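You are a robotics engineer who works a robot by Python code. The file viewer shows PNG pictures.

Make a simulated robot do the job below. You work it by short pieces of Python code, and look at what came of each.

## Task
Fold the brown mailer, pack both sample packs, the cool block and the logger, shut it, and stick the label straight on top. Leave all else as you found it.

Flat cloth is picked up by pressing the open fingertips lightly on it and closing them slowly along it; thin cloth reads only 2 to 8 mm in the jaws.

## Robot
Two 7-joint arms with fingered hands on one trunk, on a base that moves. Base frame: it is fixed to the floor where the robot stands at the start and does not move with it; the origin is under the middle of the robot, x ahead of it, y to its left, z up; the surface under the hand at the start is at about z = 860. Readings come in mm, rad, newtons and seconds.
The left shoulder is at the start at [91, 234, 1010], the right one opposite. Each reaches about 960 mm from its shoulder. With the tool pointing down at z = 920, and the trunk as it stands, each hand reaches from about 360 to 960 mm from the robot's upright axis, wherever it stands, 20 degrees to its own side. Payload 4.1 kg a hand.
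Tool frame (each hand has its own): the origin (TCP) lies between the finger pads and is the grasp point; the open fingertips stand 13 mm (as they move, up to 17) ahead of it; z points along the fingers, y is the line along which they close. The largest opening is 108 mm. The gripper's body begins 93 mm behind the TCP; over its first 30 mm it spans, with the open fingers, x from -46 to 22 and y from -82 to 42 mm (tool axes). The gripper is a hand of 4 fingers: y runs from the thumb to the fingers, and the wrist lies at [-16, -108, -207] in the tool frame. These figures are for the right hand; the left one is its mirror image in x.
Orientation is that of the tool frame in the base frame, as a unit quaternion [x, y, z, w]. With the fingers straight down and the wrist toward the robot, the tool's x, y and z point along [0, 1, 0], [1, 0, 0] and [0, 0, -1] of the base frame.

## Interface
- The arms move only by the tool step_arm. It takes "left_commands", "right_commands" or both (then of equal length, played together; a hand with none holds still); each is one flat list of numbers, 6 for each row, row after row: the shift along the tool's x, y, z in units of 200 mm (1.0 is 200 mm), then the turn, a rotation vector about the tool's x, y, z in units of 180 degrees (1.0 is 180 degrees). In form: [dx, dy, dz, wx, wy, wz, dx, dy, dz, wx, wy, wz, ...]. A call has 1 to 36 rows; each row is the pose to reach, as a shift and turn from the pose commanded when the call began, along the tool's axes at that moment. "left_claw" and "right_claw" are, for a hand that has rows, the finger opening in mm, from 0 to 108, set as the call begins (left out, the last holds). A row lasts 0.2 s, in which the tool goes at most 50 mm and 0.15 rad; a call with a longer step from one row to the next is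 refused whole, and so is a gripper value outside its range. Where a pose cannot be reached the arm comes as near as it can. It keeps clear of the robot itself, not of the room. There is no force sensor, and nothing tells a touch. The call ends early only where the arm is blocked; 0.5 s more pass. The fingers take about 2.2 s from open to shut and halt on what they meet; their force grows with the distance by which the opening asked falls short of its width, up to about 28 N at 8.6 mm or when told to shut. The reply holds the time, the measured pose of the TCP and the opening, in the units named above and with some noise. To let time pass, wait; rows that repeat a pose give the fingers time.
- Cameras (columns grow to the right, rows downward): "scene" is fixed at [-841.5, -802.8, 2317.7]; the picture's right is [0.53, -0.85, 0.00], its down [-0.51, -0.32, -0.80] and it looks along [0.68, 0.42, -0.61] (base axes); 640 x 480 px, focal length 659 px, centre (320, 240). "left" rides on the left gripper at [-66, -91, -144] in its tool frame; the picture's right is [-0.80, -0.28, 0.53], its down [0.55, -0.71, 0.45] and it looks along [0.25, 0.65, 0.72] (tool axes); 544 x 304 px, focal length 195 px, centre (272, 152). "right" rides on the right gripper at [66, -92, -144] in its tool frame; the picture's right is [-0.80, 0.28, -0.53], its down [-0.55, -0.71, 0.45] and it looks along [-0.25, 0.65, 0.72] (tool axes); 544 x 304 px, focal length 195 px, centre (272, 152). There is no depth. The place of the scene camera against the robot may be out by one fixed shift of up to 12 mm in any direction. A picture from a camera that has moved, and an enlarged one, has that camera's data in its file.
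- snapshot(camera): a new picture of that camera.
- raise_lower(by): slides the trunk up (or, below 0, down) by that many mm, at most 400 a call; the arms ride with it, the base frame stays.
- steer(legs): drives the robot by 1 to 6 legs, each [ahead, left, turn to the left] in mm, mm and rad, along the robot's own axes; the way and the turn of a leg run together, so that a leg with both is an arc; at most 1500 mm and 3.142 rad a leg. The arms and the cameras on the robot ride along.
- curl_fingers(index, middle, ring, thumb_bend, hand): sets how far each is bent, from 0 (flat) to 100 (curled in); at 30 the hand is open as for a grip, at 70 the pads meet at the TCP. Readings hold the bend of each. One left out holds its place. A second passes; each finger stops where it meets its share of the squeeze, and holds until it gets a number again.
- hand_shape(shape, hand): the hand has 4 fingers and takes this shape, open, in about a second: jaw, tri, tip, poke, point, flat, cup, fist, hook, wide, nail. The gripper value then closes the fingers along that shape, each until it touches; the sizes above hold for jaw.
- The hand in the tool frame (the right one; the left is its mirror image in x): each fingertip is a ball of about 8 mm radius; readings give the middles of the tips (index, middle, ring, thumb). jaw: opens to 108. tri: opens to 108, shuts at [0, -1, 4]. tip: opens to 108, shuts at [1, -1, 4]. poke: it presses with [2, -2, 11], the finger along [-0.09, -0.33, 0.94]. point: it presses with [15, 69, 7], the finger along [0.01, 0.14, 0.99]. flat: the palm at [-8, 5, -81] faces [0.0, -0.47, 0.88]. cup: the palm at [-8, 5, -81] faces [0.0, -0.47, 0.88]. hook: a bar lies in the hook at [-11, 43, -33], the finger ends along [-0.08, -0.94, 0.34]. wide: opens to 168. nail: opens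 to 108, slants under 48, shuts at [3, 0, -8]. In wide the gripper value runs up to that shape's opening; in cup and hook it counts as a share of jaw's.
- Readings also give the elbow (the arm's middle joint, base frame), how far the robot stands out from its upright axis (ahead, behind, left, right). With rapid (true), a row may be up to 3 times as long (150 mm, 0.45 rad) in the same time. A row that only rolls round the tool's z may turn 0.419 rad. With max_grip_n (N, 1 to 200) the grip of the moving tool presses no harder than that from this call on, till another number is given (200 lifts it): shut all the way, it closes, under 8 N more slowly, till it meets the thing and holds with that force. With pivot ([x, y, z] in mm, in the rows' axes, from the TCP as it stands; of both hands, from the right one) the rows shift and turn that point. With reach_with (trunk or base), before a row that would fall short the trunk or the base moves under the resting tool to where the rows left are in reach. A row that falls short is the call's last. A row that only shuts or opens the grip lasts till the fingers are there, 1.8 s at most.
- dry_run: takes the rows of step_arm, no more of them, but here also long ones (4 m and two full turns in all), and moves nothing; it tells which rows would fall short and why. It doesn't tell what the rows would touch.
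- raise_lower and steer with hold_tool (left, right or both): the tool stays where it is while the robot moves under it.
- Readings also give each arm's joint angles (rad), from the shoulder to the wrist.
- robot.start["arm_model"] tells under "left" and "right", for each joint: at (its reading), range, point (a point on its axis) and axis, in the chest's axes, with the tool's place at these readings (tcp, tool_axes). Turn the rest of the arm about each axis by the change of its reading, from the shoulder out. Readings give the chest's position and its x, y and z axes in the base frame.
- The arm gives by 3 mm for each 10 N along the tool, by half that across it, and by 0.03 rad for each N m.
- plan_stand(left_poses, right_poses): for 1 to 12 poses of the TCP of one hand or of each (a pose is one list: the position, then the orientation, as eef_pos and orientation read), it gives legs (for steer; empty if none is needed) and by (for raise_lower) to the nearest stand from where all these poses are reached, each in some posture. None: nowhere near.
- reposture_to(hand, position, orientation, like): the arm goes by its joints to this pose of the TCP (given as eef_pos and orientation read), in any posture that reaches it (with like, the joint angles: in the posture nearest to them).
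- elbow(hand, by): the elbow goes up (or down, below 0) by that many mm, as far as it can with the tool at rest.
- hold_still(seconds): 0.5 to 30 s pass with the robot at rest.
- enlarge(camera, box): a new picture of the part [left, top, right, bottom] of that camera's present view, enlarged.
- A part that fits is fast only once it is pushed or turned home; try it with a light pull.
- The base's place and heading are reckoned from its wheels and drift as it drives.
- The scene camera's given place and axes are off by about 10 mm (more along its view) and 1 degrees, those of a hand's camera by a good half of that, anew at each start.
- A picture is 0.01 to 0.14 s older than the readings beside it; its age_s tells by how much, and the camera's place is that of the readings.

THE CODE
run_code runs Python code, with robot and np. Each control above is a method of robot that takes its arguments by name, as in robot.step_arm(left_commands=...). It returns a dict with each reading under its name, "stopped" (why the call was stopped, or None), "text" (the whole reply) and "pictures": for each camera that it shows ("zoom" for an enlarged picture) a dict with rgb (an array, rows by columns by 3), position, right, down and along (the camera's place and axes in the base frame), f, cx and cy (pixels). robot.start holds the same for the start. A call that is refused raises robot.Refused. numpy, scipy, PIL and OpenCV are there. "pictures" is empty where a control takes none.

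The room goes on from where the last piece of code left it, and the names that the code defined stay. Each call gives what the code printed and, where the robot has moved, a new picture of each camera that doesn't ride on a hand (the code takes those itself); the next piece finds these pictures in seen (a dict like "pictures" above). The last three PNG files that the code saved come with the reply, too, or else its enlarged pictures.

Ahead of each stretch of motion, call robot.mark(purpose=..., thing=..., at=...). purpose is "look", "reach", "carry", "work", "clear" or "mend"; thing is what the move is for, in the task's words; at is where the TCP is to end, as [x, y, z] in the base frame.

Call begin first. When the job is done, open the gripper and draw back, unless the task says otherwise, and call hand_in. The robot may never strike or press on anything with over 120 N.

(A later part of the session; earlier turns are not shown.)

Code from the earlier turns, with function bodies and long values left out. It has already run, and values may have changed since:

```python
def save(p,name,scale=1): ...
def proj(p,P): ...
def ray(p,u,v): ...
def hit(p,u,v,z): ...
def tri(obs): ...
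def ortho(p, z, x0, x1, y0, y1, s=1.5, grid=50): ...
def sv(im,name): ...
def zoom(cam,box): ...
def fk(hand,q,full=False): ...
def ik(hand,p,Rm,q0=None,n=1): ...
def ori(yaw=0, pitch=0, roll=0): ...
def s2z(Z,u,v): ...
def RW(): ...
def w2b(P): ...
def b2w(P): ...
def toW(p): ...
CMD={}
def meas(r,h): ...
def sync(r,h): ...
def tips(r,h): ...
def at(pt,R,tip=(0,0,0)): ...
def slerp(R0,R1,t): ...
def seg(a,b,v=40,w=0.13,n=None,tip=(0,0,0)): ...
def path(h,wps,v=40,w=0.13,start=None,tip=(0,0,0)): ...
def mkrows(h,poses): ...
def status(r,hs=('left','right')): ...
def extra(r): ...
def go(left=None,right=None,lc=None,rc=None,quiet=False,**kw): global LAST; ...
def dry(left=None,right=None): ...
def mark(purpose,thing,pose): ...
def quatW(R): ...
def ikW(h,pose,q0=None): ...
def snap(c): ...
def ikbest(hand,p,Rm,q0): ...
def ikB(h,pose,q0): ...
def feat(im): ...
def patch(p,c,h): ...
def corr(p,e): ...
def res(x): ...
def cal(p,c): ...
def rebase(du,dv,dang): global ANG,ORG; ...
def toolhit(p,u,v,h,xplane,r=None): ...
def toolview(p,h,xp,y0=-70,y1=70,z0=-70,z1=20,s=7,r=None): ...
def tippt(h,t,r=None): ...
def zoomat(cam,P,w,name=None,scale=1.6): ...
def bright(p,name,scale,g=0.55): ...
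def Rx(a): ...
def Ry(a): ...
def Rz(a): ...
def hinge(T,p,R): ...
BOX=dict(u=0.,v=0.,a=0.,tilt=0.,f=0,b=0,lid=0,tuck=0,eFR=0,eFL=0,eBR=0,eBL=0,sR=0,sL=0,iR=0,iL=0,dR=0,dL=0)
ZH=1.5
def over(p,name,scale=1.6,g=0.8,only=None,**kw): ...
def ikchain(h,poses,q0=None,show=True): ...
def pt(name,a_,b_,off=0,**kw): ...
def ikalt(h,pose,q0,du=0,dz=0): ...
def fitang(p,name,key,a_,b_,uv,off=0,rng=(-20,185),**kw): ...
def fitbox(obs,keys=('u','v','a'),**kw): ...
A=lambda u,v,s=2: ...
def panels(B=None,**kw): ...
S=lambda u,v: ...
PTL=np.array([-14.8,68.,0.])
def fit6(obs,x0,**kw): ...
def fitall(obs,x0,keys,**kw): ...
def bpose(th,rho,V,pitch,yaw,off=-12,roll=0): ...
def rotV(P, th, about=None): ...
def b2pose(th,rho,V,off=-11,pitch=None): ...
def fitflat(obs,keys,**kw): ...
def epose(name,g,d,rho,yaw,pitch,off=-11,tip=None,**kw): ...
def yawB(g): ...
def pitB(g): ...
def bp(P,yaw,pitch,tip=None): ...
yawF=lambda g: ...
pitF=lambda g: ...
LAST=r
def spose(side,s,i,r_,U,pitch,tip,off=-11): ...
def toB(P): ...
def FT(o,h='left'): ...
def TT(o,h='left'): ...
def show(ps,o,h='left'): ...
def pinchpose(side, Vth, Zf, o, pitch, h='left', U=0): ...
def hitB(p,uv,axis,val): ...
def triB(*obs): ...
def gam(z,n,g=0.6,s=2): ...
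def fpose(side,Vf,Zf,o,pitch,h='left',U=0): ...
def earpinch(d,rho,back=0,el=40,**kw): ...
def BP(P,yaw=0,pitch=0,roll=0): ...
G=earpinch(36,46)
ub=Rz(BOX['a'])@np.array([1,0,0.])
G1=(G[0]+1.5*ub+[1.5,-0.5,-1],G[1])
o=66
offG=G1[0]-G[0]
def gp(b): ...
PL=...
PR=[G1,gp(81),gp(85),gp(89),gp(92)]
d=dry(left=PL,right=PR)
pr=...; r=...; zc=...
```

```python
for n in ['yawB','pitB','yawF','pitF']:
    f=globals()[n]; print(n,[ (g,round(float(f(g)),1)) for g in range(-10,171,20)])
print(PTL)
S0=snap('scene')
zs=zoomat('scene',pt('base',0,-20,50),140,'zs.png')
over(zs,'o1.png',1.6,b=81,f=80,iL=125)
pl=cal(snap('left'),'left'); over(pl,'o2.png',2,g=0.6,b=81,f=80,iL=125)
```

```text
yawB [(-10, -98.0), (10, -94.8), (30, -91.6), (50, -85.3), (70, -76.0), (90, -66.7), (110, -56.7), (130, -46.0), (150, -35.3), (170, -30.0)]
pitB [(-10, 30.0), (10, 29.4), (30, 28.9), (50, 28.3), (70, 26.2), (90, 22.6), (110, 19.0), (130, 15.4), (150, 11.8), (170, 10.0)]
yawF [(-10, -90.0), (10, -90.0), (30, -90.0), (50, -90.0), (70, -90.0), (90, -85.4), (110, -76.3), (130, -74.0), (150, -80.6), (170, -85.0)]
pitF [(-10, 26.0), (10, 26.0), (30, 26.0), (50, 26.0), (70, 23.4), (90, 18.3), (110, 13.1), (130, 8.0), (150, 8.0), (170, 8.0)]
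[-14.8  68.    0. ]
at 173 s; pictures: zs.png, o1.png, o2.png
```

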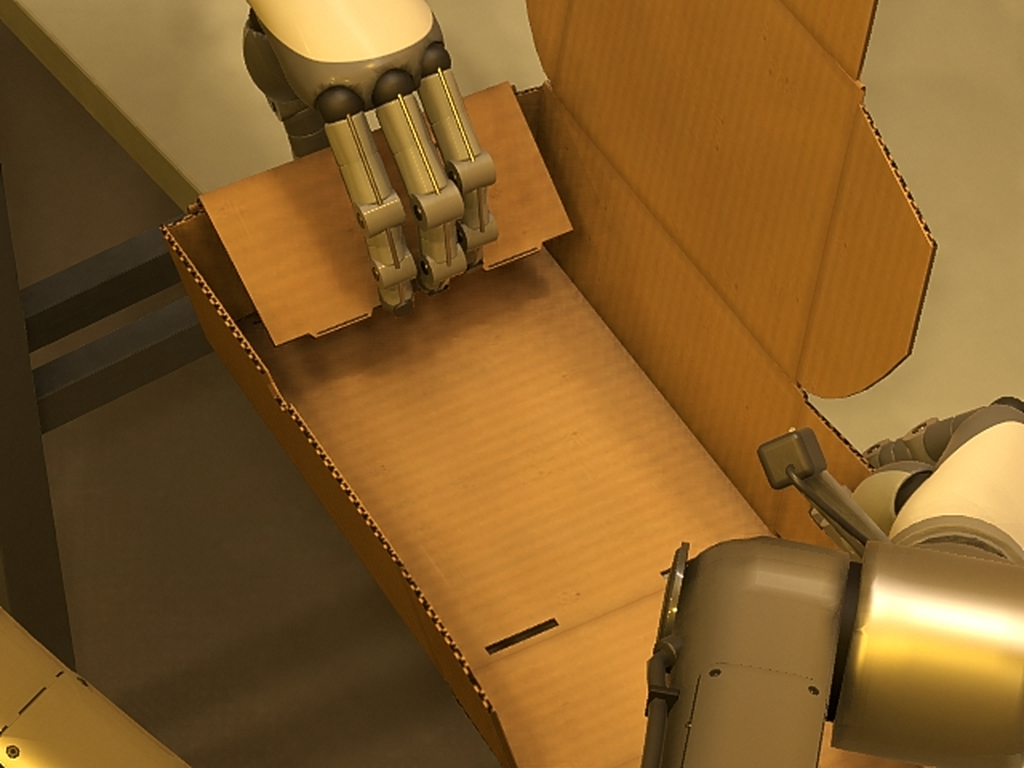

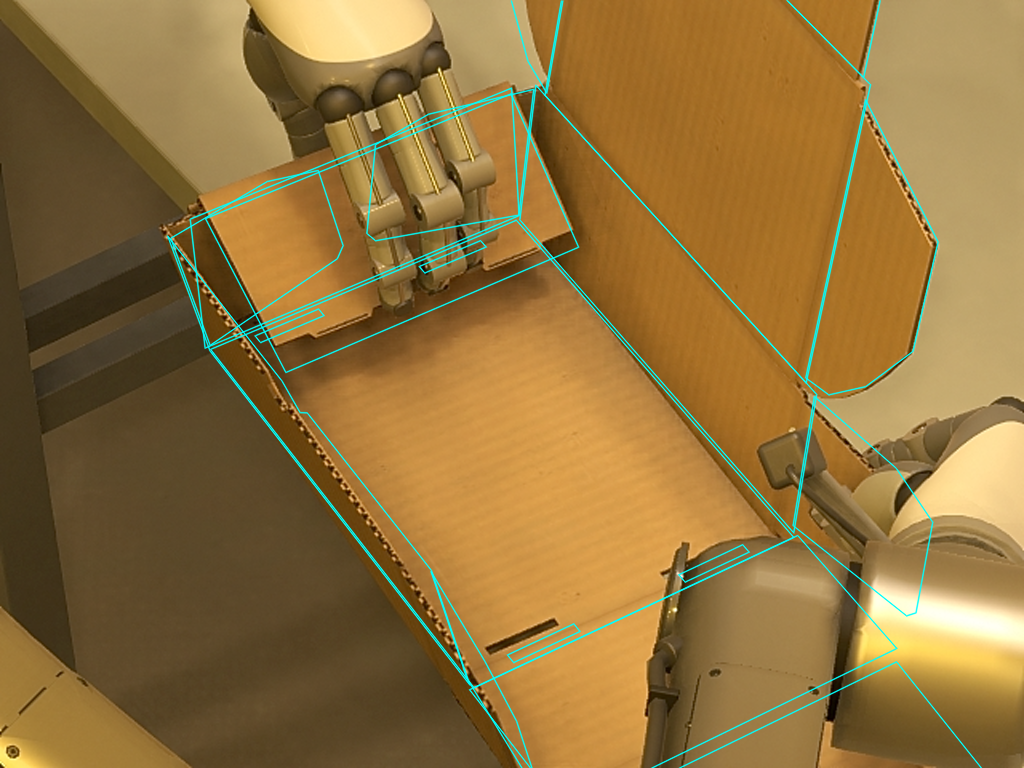

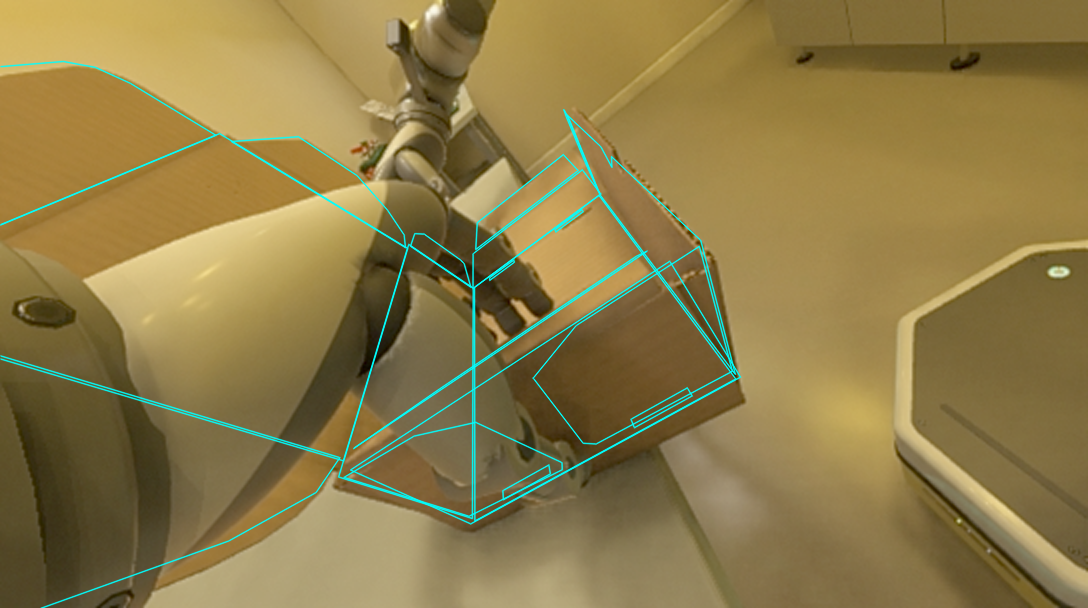

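```python
pr=cal(snap('right'),'right')
obs=[(zs,'base',-56,-111,S(487,650)),(zs,'base',-25,-111,S(556,622)),(zs,'f',-151,115,S(163,228)),(zs,'iL',-71,272,S(275,345)),(zs,'iL',71,272,S(571,231)),
     (zs,'b',151,-115,S(805,392)),(zs,'lid',301,-107,S(862,88)),(zs,'b',151,115,S(545,86)),
     (pl,'base',-78,118,A(745,400)),(pl,'base',78,118,A(472,529)),(pl,'f',-151,115,A(712,252)),(pl,'b',151,115,A(335,482)),
     (pr,'base',56,-111,A(457,468)),(pr,'base',25,-111,A(420,525))]
d=fitbox(obs,keys=('u','v','a','tilt','f','b','lid','iL'))
d=fitbox(obs,keys=('u','v','a','f','b','lid','iL'))
BOX.update(d)
over(zs,'o1.png',1.6); over(pl,'o2.png',2,g=0.6)
z3=zoomat('scene',pt('base',0,50,50),50,'z3.png')
print([toB(x).round(1) for x in tips(LAST,'left')],[toB(x).round(1) for x in tips(LAST,'right')])
```

```text
{'u': np.float64(-163.0), 'v': np.float64(-29.5), 'a': np.float64(-6.0), 'tilt': np.float64(-0.1), 'f': np.float64(78.6), 'b': np.float64(77.1), 'lid': np.float64(0.9), 'iL': np.float64(112.2)} res [1.  1.2 2.3 1.9 3.1 1.7 0.2 2.8 3.8 1.7 0.4 1.8 0.7 0.3]
{'u': np.float64(-163.1), 'v': np.float64(-29.5), 'a': np.float64(-6.0), 'f': np.float64(78.8), 'b': np.float64(77.0), 'lid': np.float64(0.9), 'iL': np.float64(112.1)} res [1.  1.2 2.3 1.9 3.  1.6 0.3 2.9 3.8 1.8 0.4 1.7 0.7 0.4]
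[array([-15.2,  48.8,  52.7]), array([ 4.4, 51.6, 53.2]), array([21.4, 53.3, 57. ]), array([ -5.1, 130.3,  33. ])] [array([  97.7, -142.5,   48.3]), array([  97.9, -153.2,   36.4]), array([  98. , -167.4,   26. ]), array([  82.8, -151.1,   46. ])]
at 173 s; pictures: o1.png, o2.png, z3.png
```

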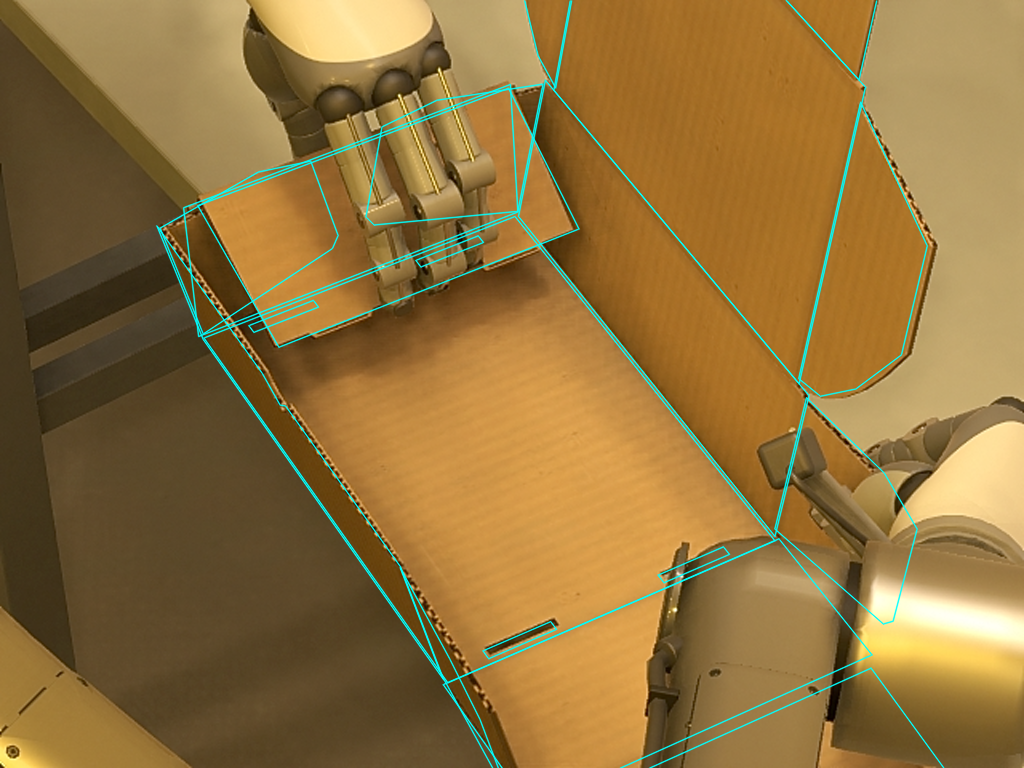

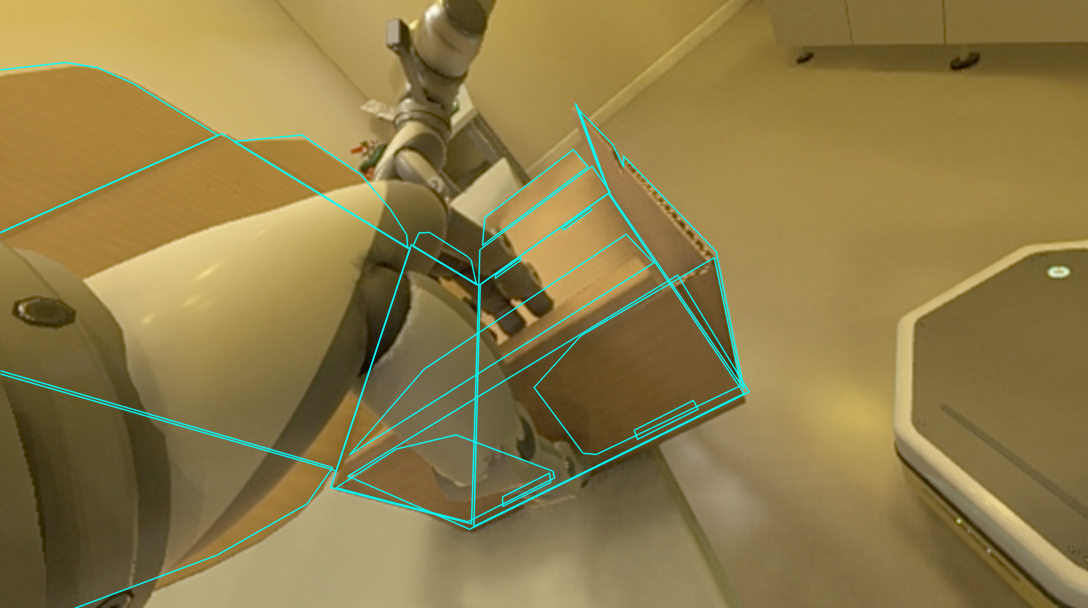

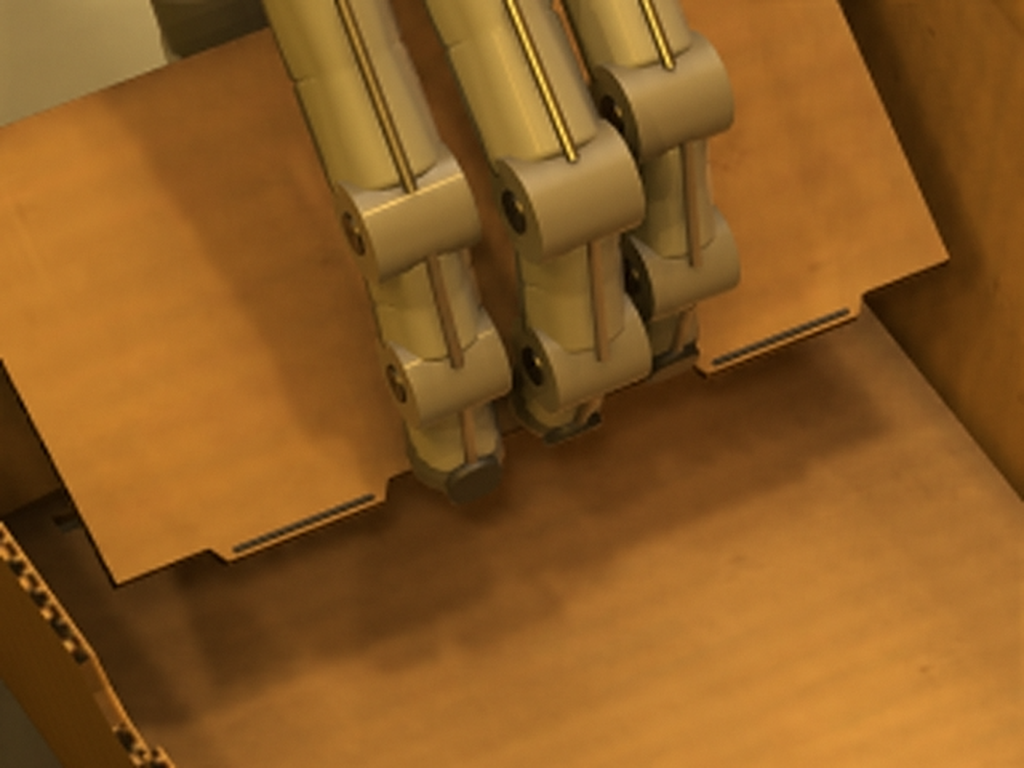

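```python
o=42
print(toB(CMD['left'][0]))
def tcpL(U,V,Z,pitch): return BP((U,V,Z),-90,pitch)
PL=[tcpL(-8,94,50,13),tcpL(-6,96,64,14),tcpL(-3,98,75,14),tcpL(0,99,77,14),tcpL(0,99.5,77,14),tcpL(0,100,70,13),tcpL(0,100,62,12),tcpL(0,100,55,12)]
show(PL[-4:],o)
mark('mend','mailer left side wall',PL[-1])
r=go(left=PL,lc=38,max_grip_n=16)
print([toB(x).round(1) for x in tips(LAST,'left')])
S0=snap('scene')
zs=zoomat('scene',pt('base',0,-20,50),140,'zs.png')
over(zs,'o1.png',1.6)
pl=cal(snap('left'),'left'); over(pl,'o2.png',2,g=0.6)
```

```text
[-10.01197102  94.94616061  34.98124073]
tcp [ 0. 99. 77.] fing [10. 71. 80.] thumb [  3. 125.  68.]
tcp [  0. 100.  70.] fing [10. 71. 72.] thumb [  3. 126.  61.]
tcp [  0. 100.  62.] fing [10. 71. 64.] thumb [  3. 126.  53.]
tcp [  0. 100.  55.] fing [10. 71. 57.] thumb [  3. 126.  46.]
>> left joints allow a turn about the tool's z of: [2.967, -2.269]
t 174.7 stopped None
left pos [-150.7   68.8   67.4] err [ 1.9 -1.1 12.4] rot [-1.8 -0.2  0.1] open 48.3 q [ 0.95  0.95 -1.16  2.    1.75 -0.72 -0.7 ]
   tips tool [[-7.6, 31.3, 3.0], [9.4, 33.1, 2.9], [27.2, 36.3, -0.8], [2.3, -26.6, 2.6]] 
   tips W [[-161.5, 38.7, 71.9], [-144.8, 35.2, 72.6], [-127.4, 31.1, 77.0], [-145.7, 93.7, 58.5]]
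[array([-5.6, 68. , 71.9]), array([11.4, 66.3, 72.6]), array([29.1, 64. , 77. ]), array([  4.3, 124.3,  58.5])]
at 175 s; pictures: scene, zs.png, o1.png, o2.png
```

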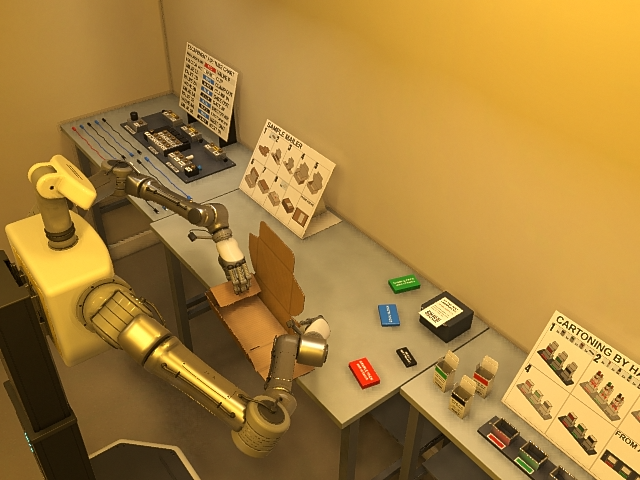

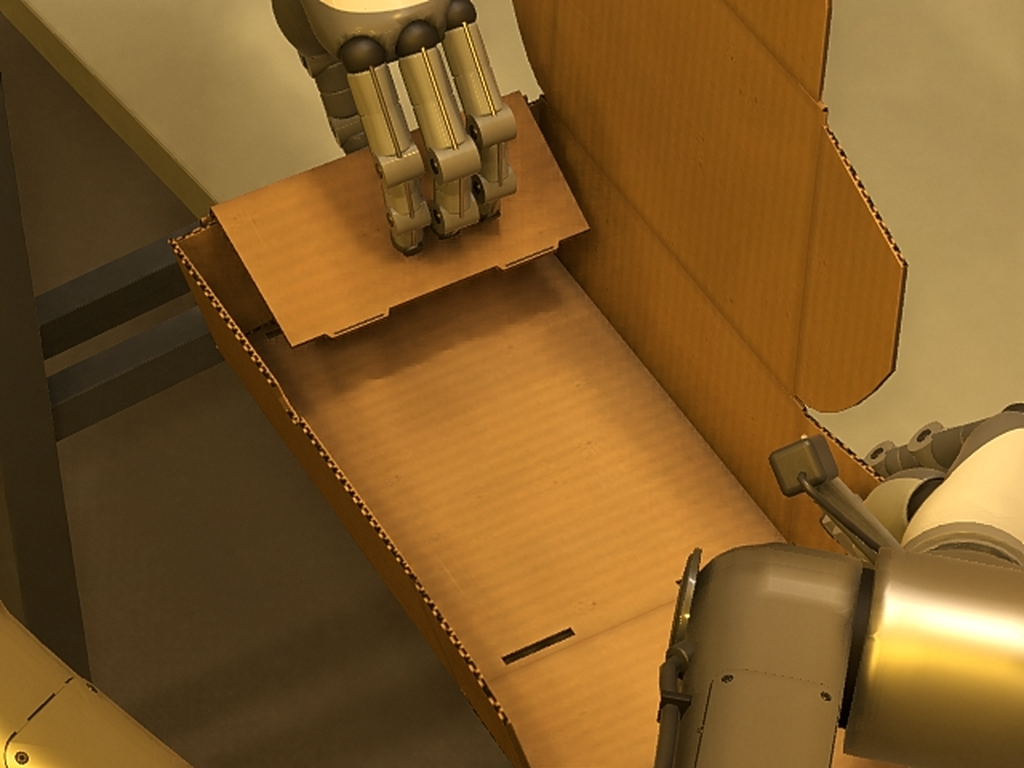

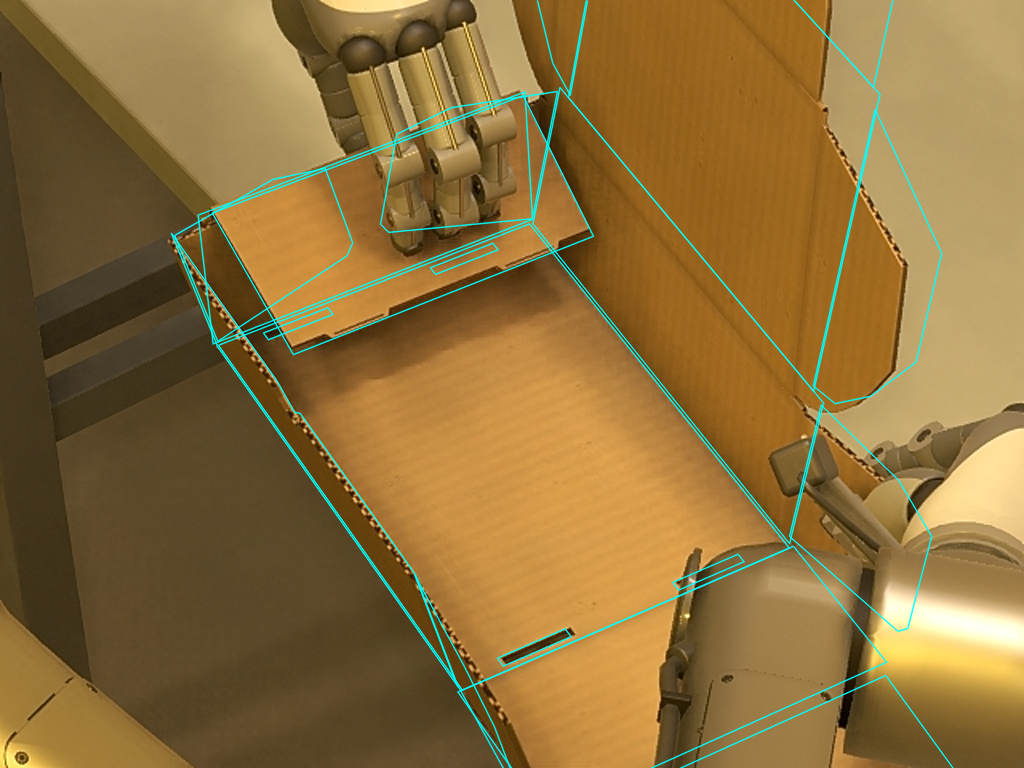

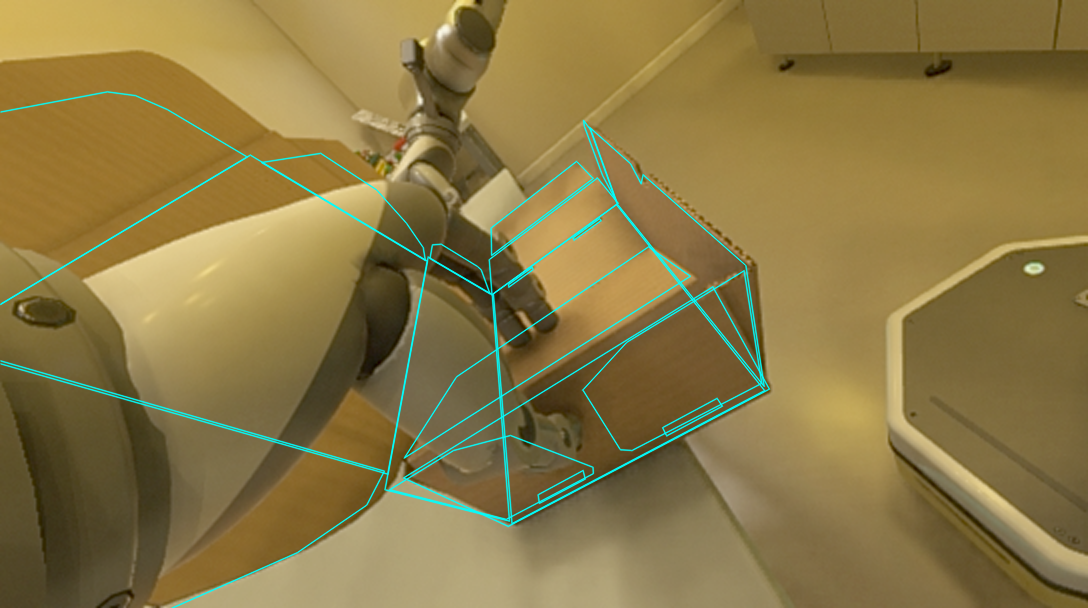

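```python
pr=cal(snap('right'),'right')
obs=[(zs,'base',-56,-111,S(504,661)),(zs,'base',-25,-111,S(573,632)),(zs,'f',-151,115,S(171,241)),(zs,'b',151,-115,S(798,398)),(zs,'lid',301,-107,S(822,106)),(zs,'b',151,115,S(543,98)),
     (pl,'base',-78,118,A(770,390)),(pl,'base',78,118,A(510,526)),(pl,'f',-151,115,A(757,265))]
d=fitbox(obs,keys=('u','v','a','f','b','lid')); BOX.update(d)
zb=zoomat('left',pt('base',76,115,70),80); gam(zb,'zb.png')
z3=zoomat('scene',pt('base',66,105,60),40,'z3.png')
over(pr,'o3.png',2,g=0.8)
print([toB(x).round(1) for x in tips(LAST,'left')],[toB(x).round(1) for x in tips(LAST,'right')])
```

```text
{'u': np.float64(-162.5), 'v': np.float64(-29.8), 'a': np.float64(-5.7), 'f': np.float64(75.6), 'b': np.float64(83.7), 'lid': np.float64(0.7)} res [0.9 1.5 2.6 4.4 0.5 3.5 1.1 1.5 2.3]
[array([-5.8, 68.2, 71.9]), array([11.1, 66.4, 72.6]), array([28.9, 64.1, 77. ]), array([  4.4, 124.5,  58.5])] [array([  92.3, -141.7,   54. ]), array([  93.8, -154.8,   38.5]), array([  94.7, -170.2,   27.1]), array([  79.3, -151.9,   47. ])]
at 175 s; pictures: zb.png, z3.png, o3.png
```

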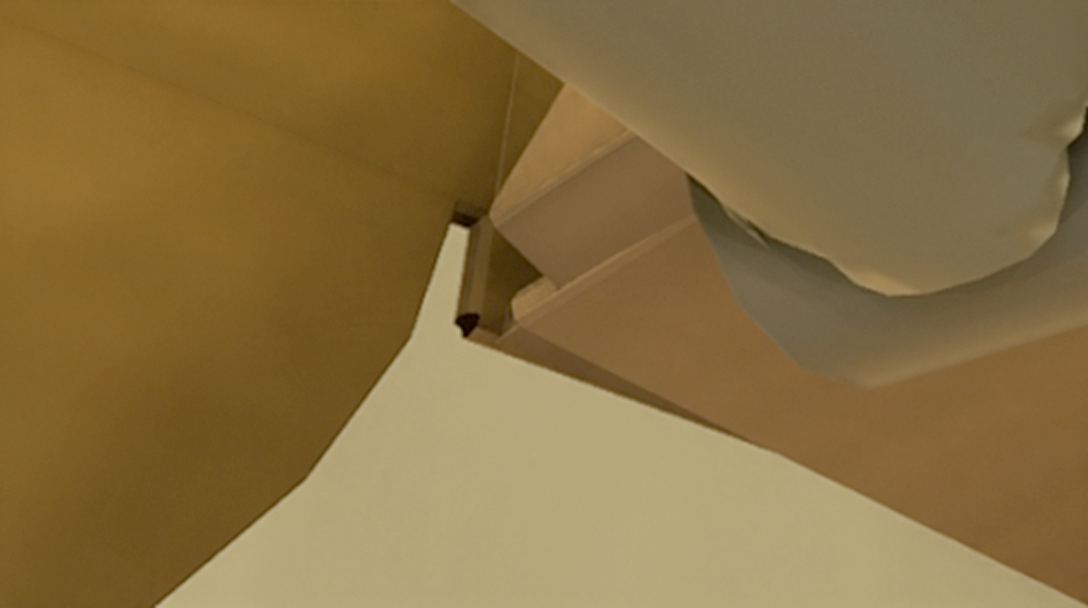

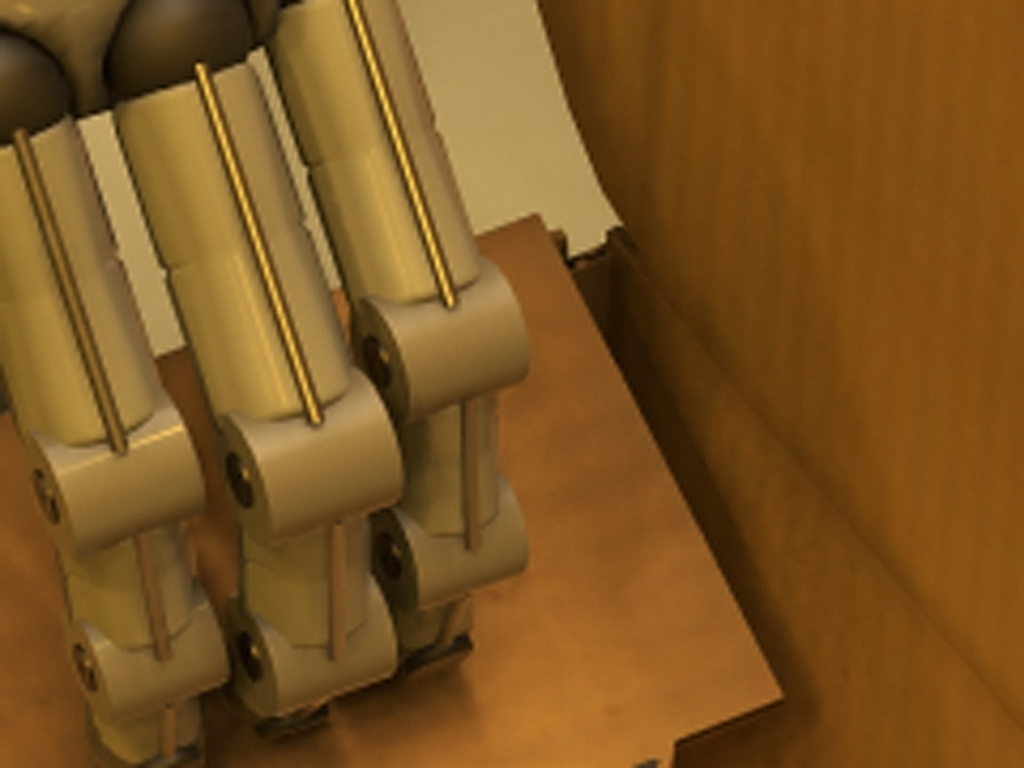

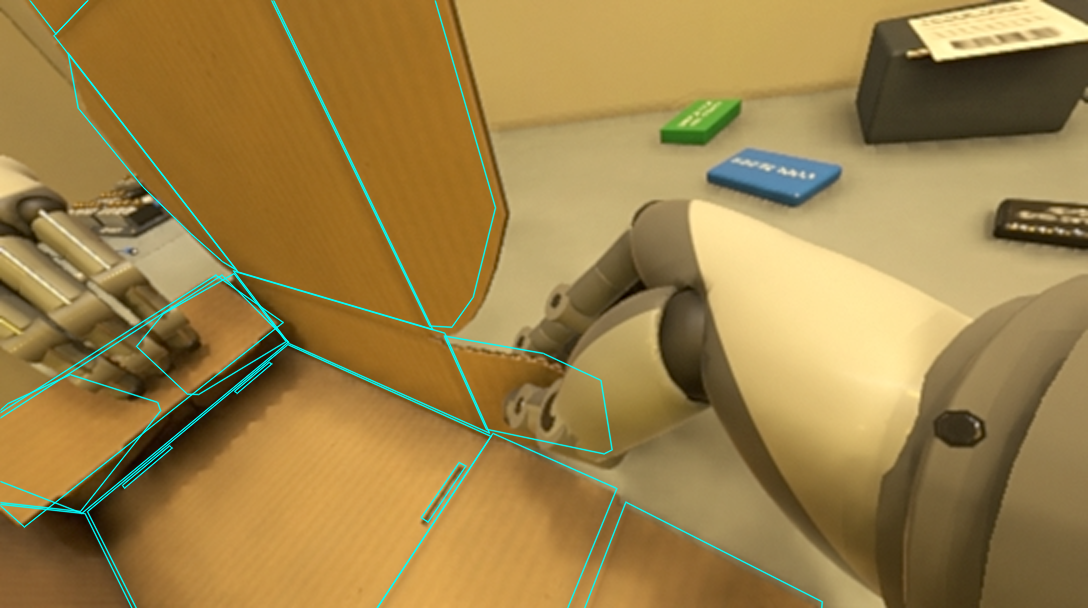

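```python
ub=Rz(BOX['a'])@np.array([1,0,0.]); vb=Rz(BOX['a'])@np.array([0,1,0.])
cr=CMD['right']; cl=CMD['left']
PR=[(cr[0]-3.5*ub,cr[1]),(cr[0]-7*ub+[0,0,1],cr[1])]
PL=[cl,cl,cl,(cl[0]-3.5*vb,cl[1])]
mark('mend','mailer back wall',PR[-1])
r=go(left=PL,right=PR)
print([toB(x).round(1) for x in tips(LAST,'left')],[toB(x).round(1) for x in tips(LAST,'right')])
zb=zoomat('left',pt('base',76,115,70),80); gam(zb,'zb.png')
S0=snap('scene')
zs=zoomat('scene',pt('base',0,-20,50),140); over(zs,'o1.png',1.6,b=90)
```

```text
>> left joints allow a turn about the tool's z of: [2.967, -2.269]
>> right joints allow a turn about the tool's z of: [3.142, 0.0]
t 176.0 stopped None
left pos [-150.9   65.8   65.8] err [ 2.  -0.7 10.8] rot [-1.7 -0.4  0.3] open 49.4 q [ 0.95  0.95 -1.17  2.01  1.74 -0.71 -0.69]
   tips tool [[-7.6, 31.3, 3.0], [9.4, 33.1, 2.9], [27.2, 36.3, -0.8], [2.0, -28.6, 2.9]] 
   tips W [[-161.6, 35.6, 70.2], [-144.9, 32.2, 70.9], [-127.4, 28.2, 75.4], [-146.1, 92.5, 56.3]]
right pos [ -91.8 -190.7   49.4] err [ 0.6 -1.3  0.7] rot [ 0.1  0.2 -0.4] open 0.1 q [ 0.46  1.12 -0.9   1.96  1.17 -0.31  0.93]
   tips tool [[10.4, 4.1, 4.3], [-9.9, 2.3, 4.3], [-27.3, -1.5, -0.6], [0.8, -11.0, 3.0]] 
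   tips W [[-89.0, -180.3, 54.7], [-88.8, -193.5, 39.1], [-90.5, -208.8, 28.9], [-103.0, -189.2, 47.7]]
[array([-5.6, 65.1, 70.2]), array([11.4, 63.4, 70.9]), array([29.1, 61.1, 75.4]), array([  4.2, 123.4,  56.3])] [array([  88. , -142.5,   54.7]), array([  89.5, -155.6,   39.1]), array([  89.3, -171. ,   28.9]), array([  75. , -152.7,   47.7])]
at 176 s; pictures: scene, zb.png, o1.png
```

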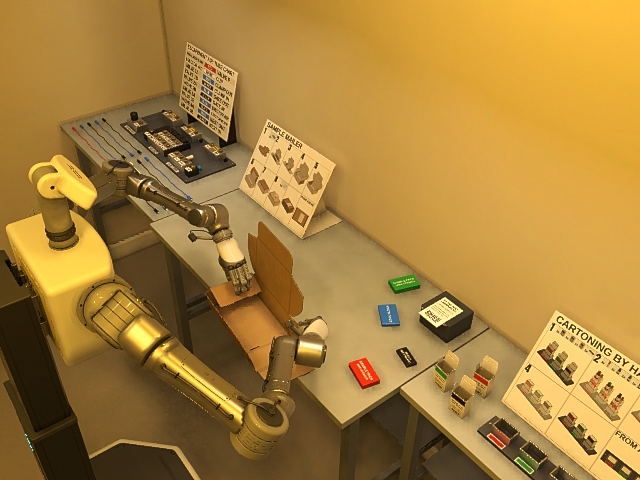

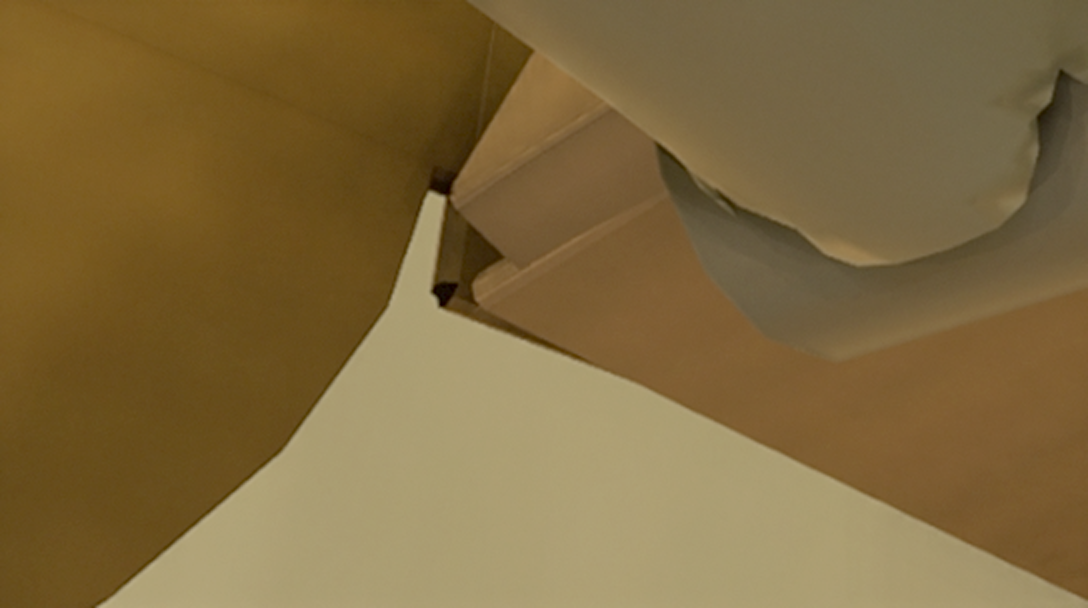

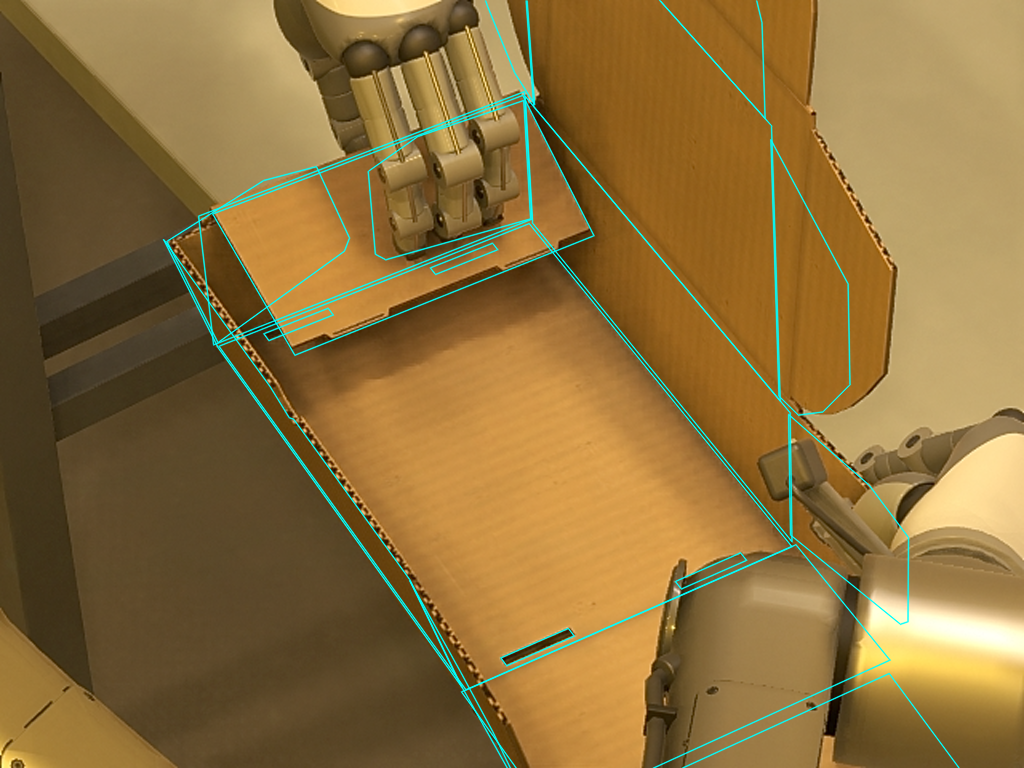

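```python
cr=CMD['right']; cl=CMD['left']
PR=[(cr[0]-2*ub,cr[1]),(cr[0]-5*ub,cr[1]),(cr[0]-8*ub,cr[1])]
PL=[(cl[0]+6*vb,cl[1])]*4+[(cl[0]+2*vb,cl[1]),(cl[0]-1*vb,cl[1])]
mark('mend','mailer back wall',PR[-1])
r=go(left=PL,right=PR)
print([toB(x).round(1) for x in tips(LAST,'left')],[toB(x).round(1) for x in tips(LAST,'right')])
zb=zoomat('left',pt('base',76,115,70),80); gam(zb,'zb.png')
S0=snap('scene')
zs=zoomat('scene',pt('base',0,-20,50),140); over(zs,'o1.png',1.6,b=90)
```

```text
>> left joints allow a turn about the tool's z of: [2.967, -2.269]
>> right joints allow a turn about the tool's z of: [2.443, 0.0]
t 177.9 stopped None
left pos [-151.4   65.6   65.6] err [ 1.6  0.1 10.6] rot [-1.5 -0.2 -0.1] open 49.8 q [ 0.95  0.94 -1.17  2.    1.74 -0.72 -0.7 ]
   tips tool [[-9.3, 31.7, 3.8], [9.4, 33.1, 2.9], [27.2, 36.3, -0.8], [2.0, -28.6, 2.9]] 
   tips W [[-164.0, 35.1, 69.2], [-145.5, 31.9, 70.5], [-128.1, 27.8, 75.0], [-146.4, 92.4, 56.1]]
right pos [-100.  -190.7   48.5] err [ 0.2 -2.  -0.2] rot [-0.   0.2 -0.5] open 0.1 q [ 0.44  1.12 -0.89  1.98  1.14 -0.32  0.95]
   tips tool [[7.8, 4.5, 5.0], [-9.9, 2.3, 4.3], [-28.5, -1.4, -1.0], [0.8, -11.0, 3.0]] 
   tips W [[-96.7, -181.4, 51.3], [-97.1, -193.5, 38.2], [-98.6, -209.9, 27.4], [-111.3, -189.2, 46.8]]
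[array([-7.9, 64.4, 69.2]), array([10.8, 63.1, 70.5]), array([28.5, 60.7, 75. ]), array([  3.9, 123.2,  56.1])] [array([  80.5, -144.3,   51.3]), array([  81.3, -156.4,   38.2]), array([  81.4, -172.9,   27.4]), array([  66.8, -153.5,   46.8])]
at 178 s; pictures: scene, zb.png, o1.png
```

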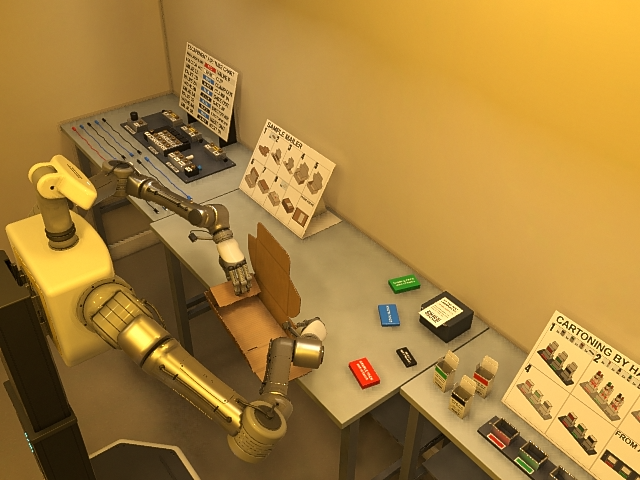

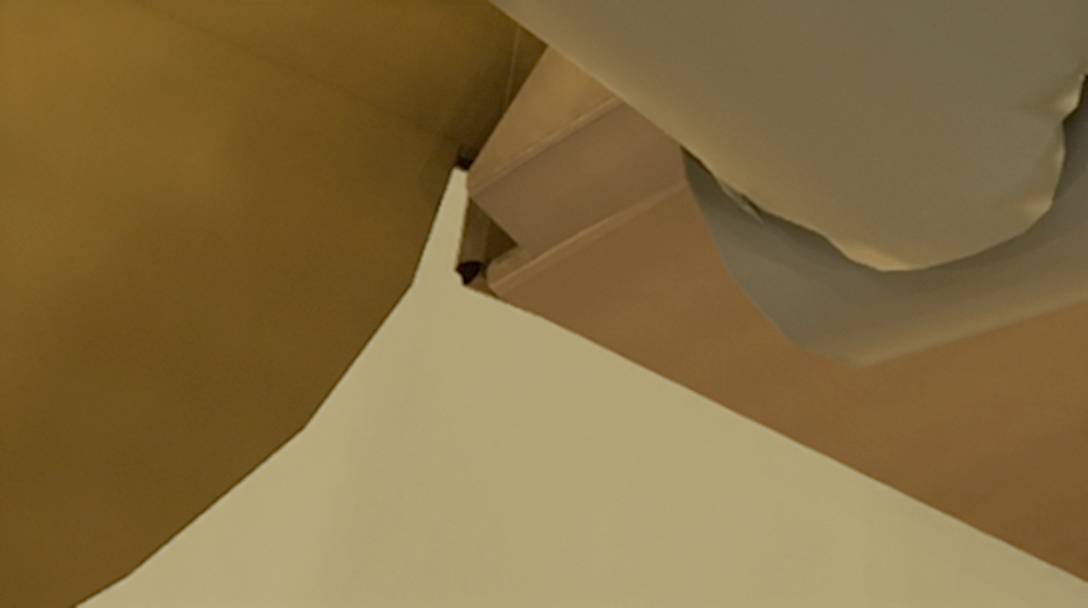

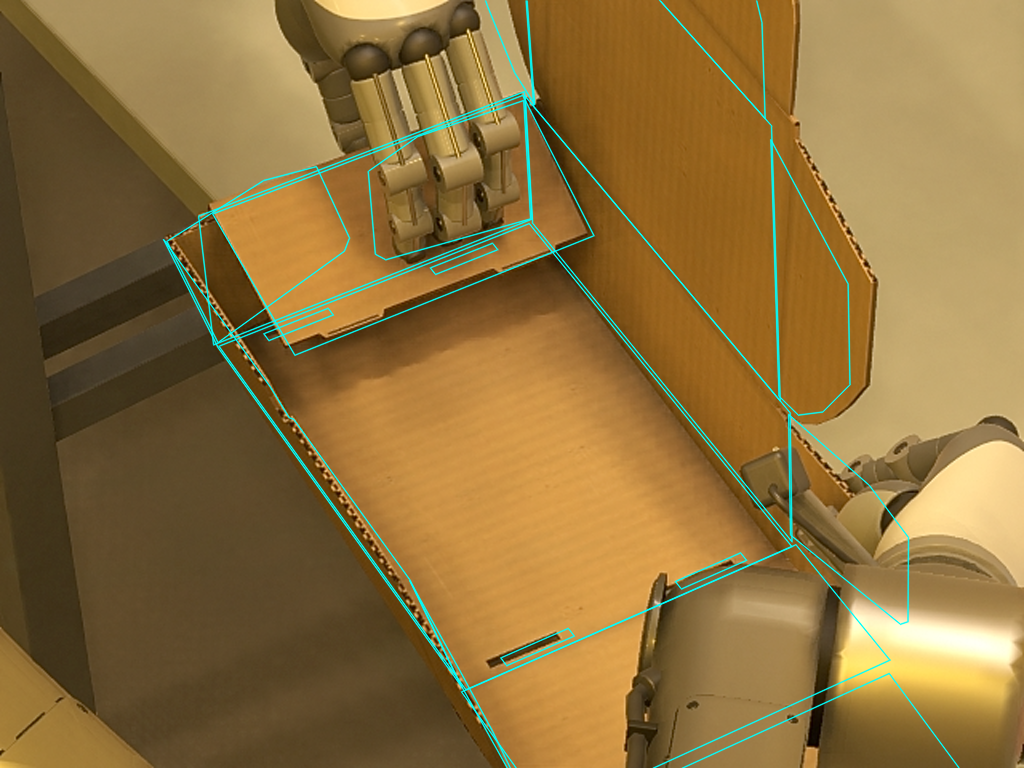

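```python
import linecache
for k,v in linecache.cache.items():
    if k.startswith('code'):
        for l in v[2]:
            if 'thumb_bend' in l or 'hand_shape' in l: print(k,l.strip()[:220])
pl=cal(snap('left'),'left'); pr=cal(snap('right'),'right')
obs=[(zs,'base',-56,-111,S(488,665)),(zs,'base',-25,-111,S(560,636)),(zs,'f',-151,115,S(168,240)),(zs,'b',151,-115,S(786,412)),(zs,'lid',301,-107,S(796,124)),(zs,'iL',-71,272,S(288,345)),(zs,'iL',71,272,S(588,232))]
d=fitbox(obs,keys=('u','v','a','f','b','lid','iL')); BOX.update(d)
over(pl,'o2.png',2,g=0.6); over(pr,'o3.png',2,g=0.8)
```

```text
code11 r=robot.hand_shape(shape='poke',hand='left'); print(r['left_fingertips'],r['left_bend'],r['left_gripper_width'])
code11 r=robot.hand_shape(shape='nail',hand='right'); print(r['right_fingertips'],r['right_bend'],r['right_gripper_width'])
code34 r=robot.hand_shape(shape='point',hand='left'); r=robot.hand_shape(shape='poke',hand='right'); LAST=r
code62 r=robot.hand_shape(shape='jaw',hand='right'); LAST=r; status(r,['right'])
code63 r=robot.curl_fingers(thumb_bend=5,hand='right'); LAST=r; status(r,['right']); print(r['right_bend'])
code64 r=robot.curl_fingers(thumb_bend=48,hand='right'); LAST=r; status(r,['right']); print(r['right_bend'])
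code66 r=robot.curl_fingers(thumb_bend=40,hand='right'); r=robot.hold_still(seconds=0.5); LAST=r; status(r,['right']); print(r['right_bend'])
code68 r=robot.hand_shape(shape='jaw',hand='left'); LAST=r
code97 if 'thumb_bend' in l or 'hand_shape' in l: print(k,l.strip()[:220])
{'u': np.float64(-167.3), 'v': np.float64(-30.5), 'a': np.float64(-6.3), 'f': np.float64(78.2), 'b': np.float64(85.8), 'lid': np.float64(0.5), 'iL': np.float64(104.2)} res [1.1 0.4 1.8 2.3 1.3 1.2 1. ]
at 178 s; pictures: o2.png, o3.png
```

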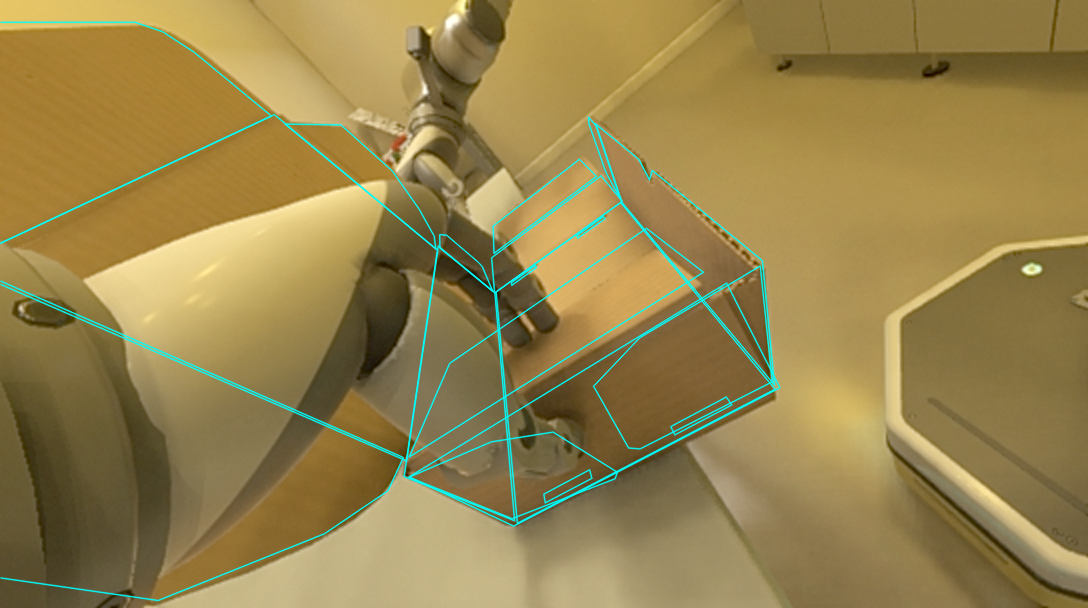

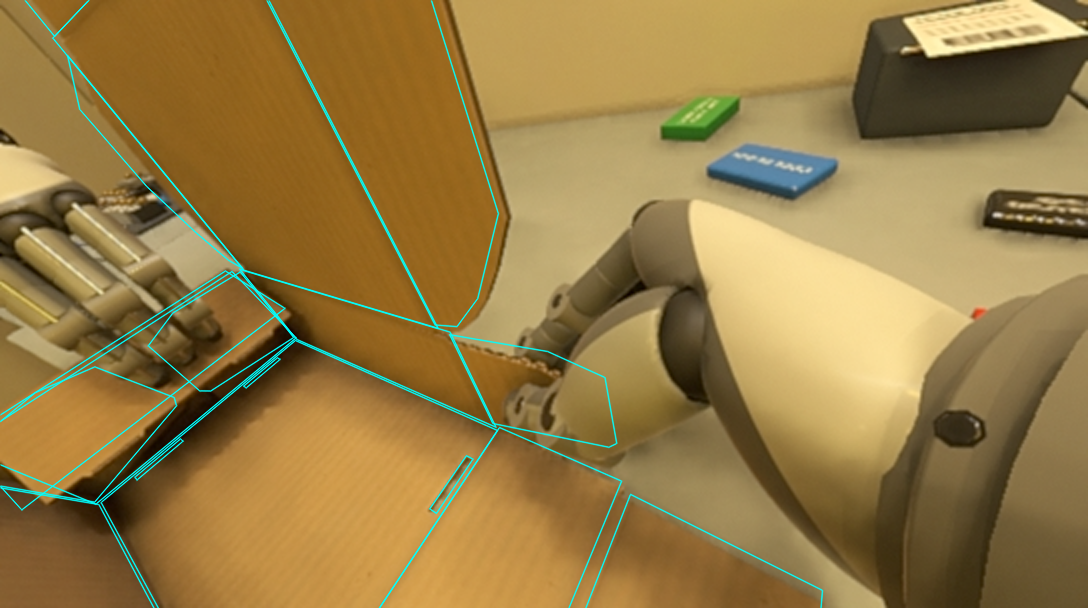

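```python
BOX.update(u=-166,v=-30.3,a=-6.6,b=87.5,lid=-1.5,iL=112,eBR=0,dR=0)
FJR=np.array([0,61.5,4.])
def floorpose(U,V,Z,pitch): return at(pt('base',U,V,Z-ZH),ori(BOX['a'],pitch),FJR)
cr=CMD['right']; zt=cr[1][:,2]
wpR=[(cr[0]-22*zt,cr[1],22),(cr[0]-62*zt,cr[1],40),BP((25,-196,106),-3,-6,40)+(45,),BP((-35,-135,122),-1,-10,22)+(45,),floorpose(3,-55,92,-14)+(45,),floorpose(4,-47,45,-14)+(30,),floorpose(6,-45,16,-14)+(18,),floorpose(6,-45,2,-14)+(8,)]
PR=[cr,cr]+path('right',wpR); print(len(PR))
d=dry(right=PR)
if 'every row' in d['text']:
    mark('reach','mailer floor and front wall',PR[-1])
    r=go(right=PR,rc=108,max_grip_n=200)
    print([toB(x).round(1) for x in tips(LAST,'left')],[toB(x).round(1) for x in tips(LAST,'right')])
    zb=zoomat('left',pt('base',76,115,70),80); gam(zb,'zb.png')
    pl=cal(snap('left'),'left'); pr=cal(snap('right'),'right')
    over(pl,'o2.png',2,g=0.6); over(pr,'o3.png',2,g=0.8)
```

```text
20
dry: every row is in reach
right fingertips at the last pose, as now bent (base frame): [[239.0, 146.0, 876.0], [229.0, 129.0, 877.0], [220.0, 114.0, 883.0], [222.0, 145.0, 882.0]]
>> right joints allow a turn about the tool's z of: [1.047, -4.712]
t 185.3 stopped None
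right pos [-224.5  -66.1   28.7] err [-1.   2.9  7.9] rot [-0.1 -0.7 -0. ] open 102.4 q [ 0.75  0.66 -1.26  2.32  0.49 -1.79  1.69]
   tips tool [[9.1, 61.4, 4.3], [-9.9, 61.3, 2.7], [-27.4, 62.4, 0.6], [-8.1, -66.4, 0.5]] 
   tips W [[-165.1, -63.8, 10.4], [-167.0, -82.7, 12.0], [-167.5, -100.3, 13.8], [-289.8, -66.6, 43.4]]
[array([-4.5, 64.1, 68.8]), array([11.9, 64.5, 69.6]), array([30.3, 63.1, 74.7]), array([  4.3, 124.9,  55.8])] [array([  4.7, -33.2,  10.4]), array([  5. , -52.2,  12. ]), array([  6.5, -69.7,  13.8]), array([-118.8,  -50.3,   43.4])]
at 185 s; pictures: scene, zb.png, o2.png, o3.png
```

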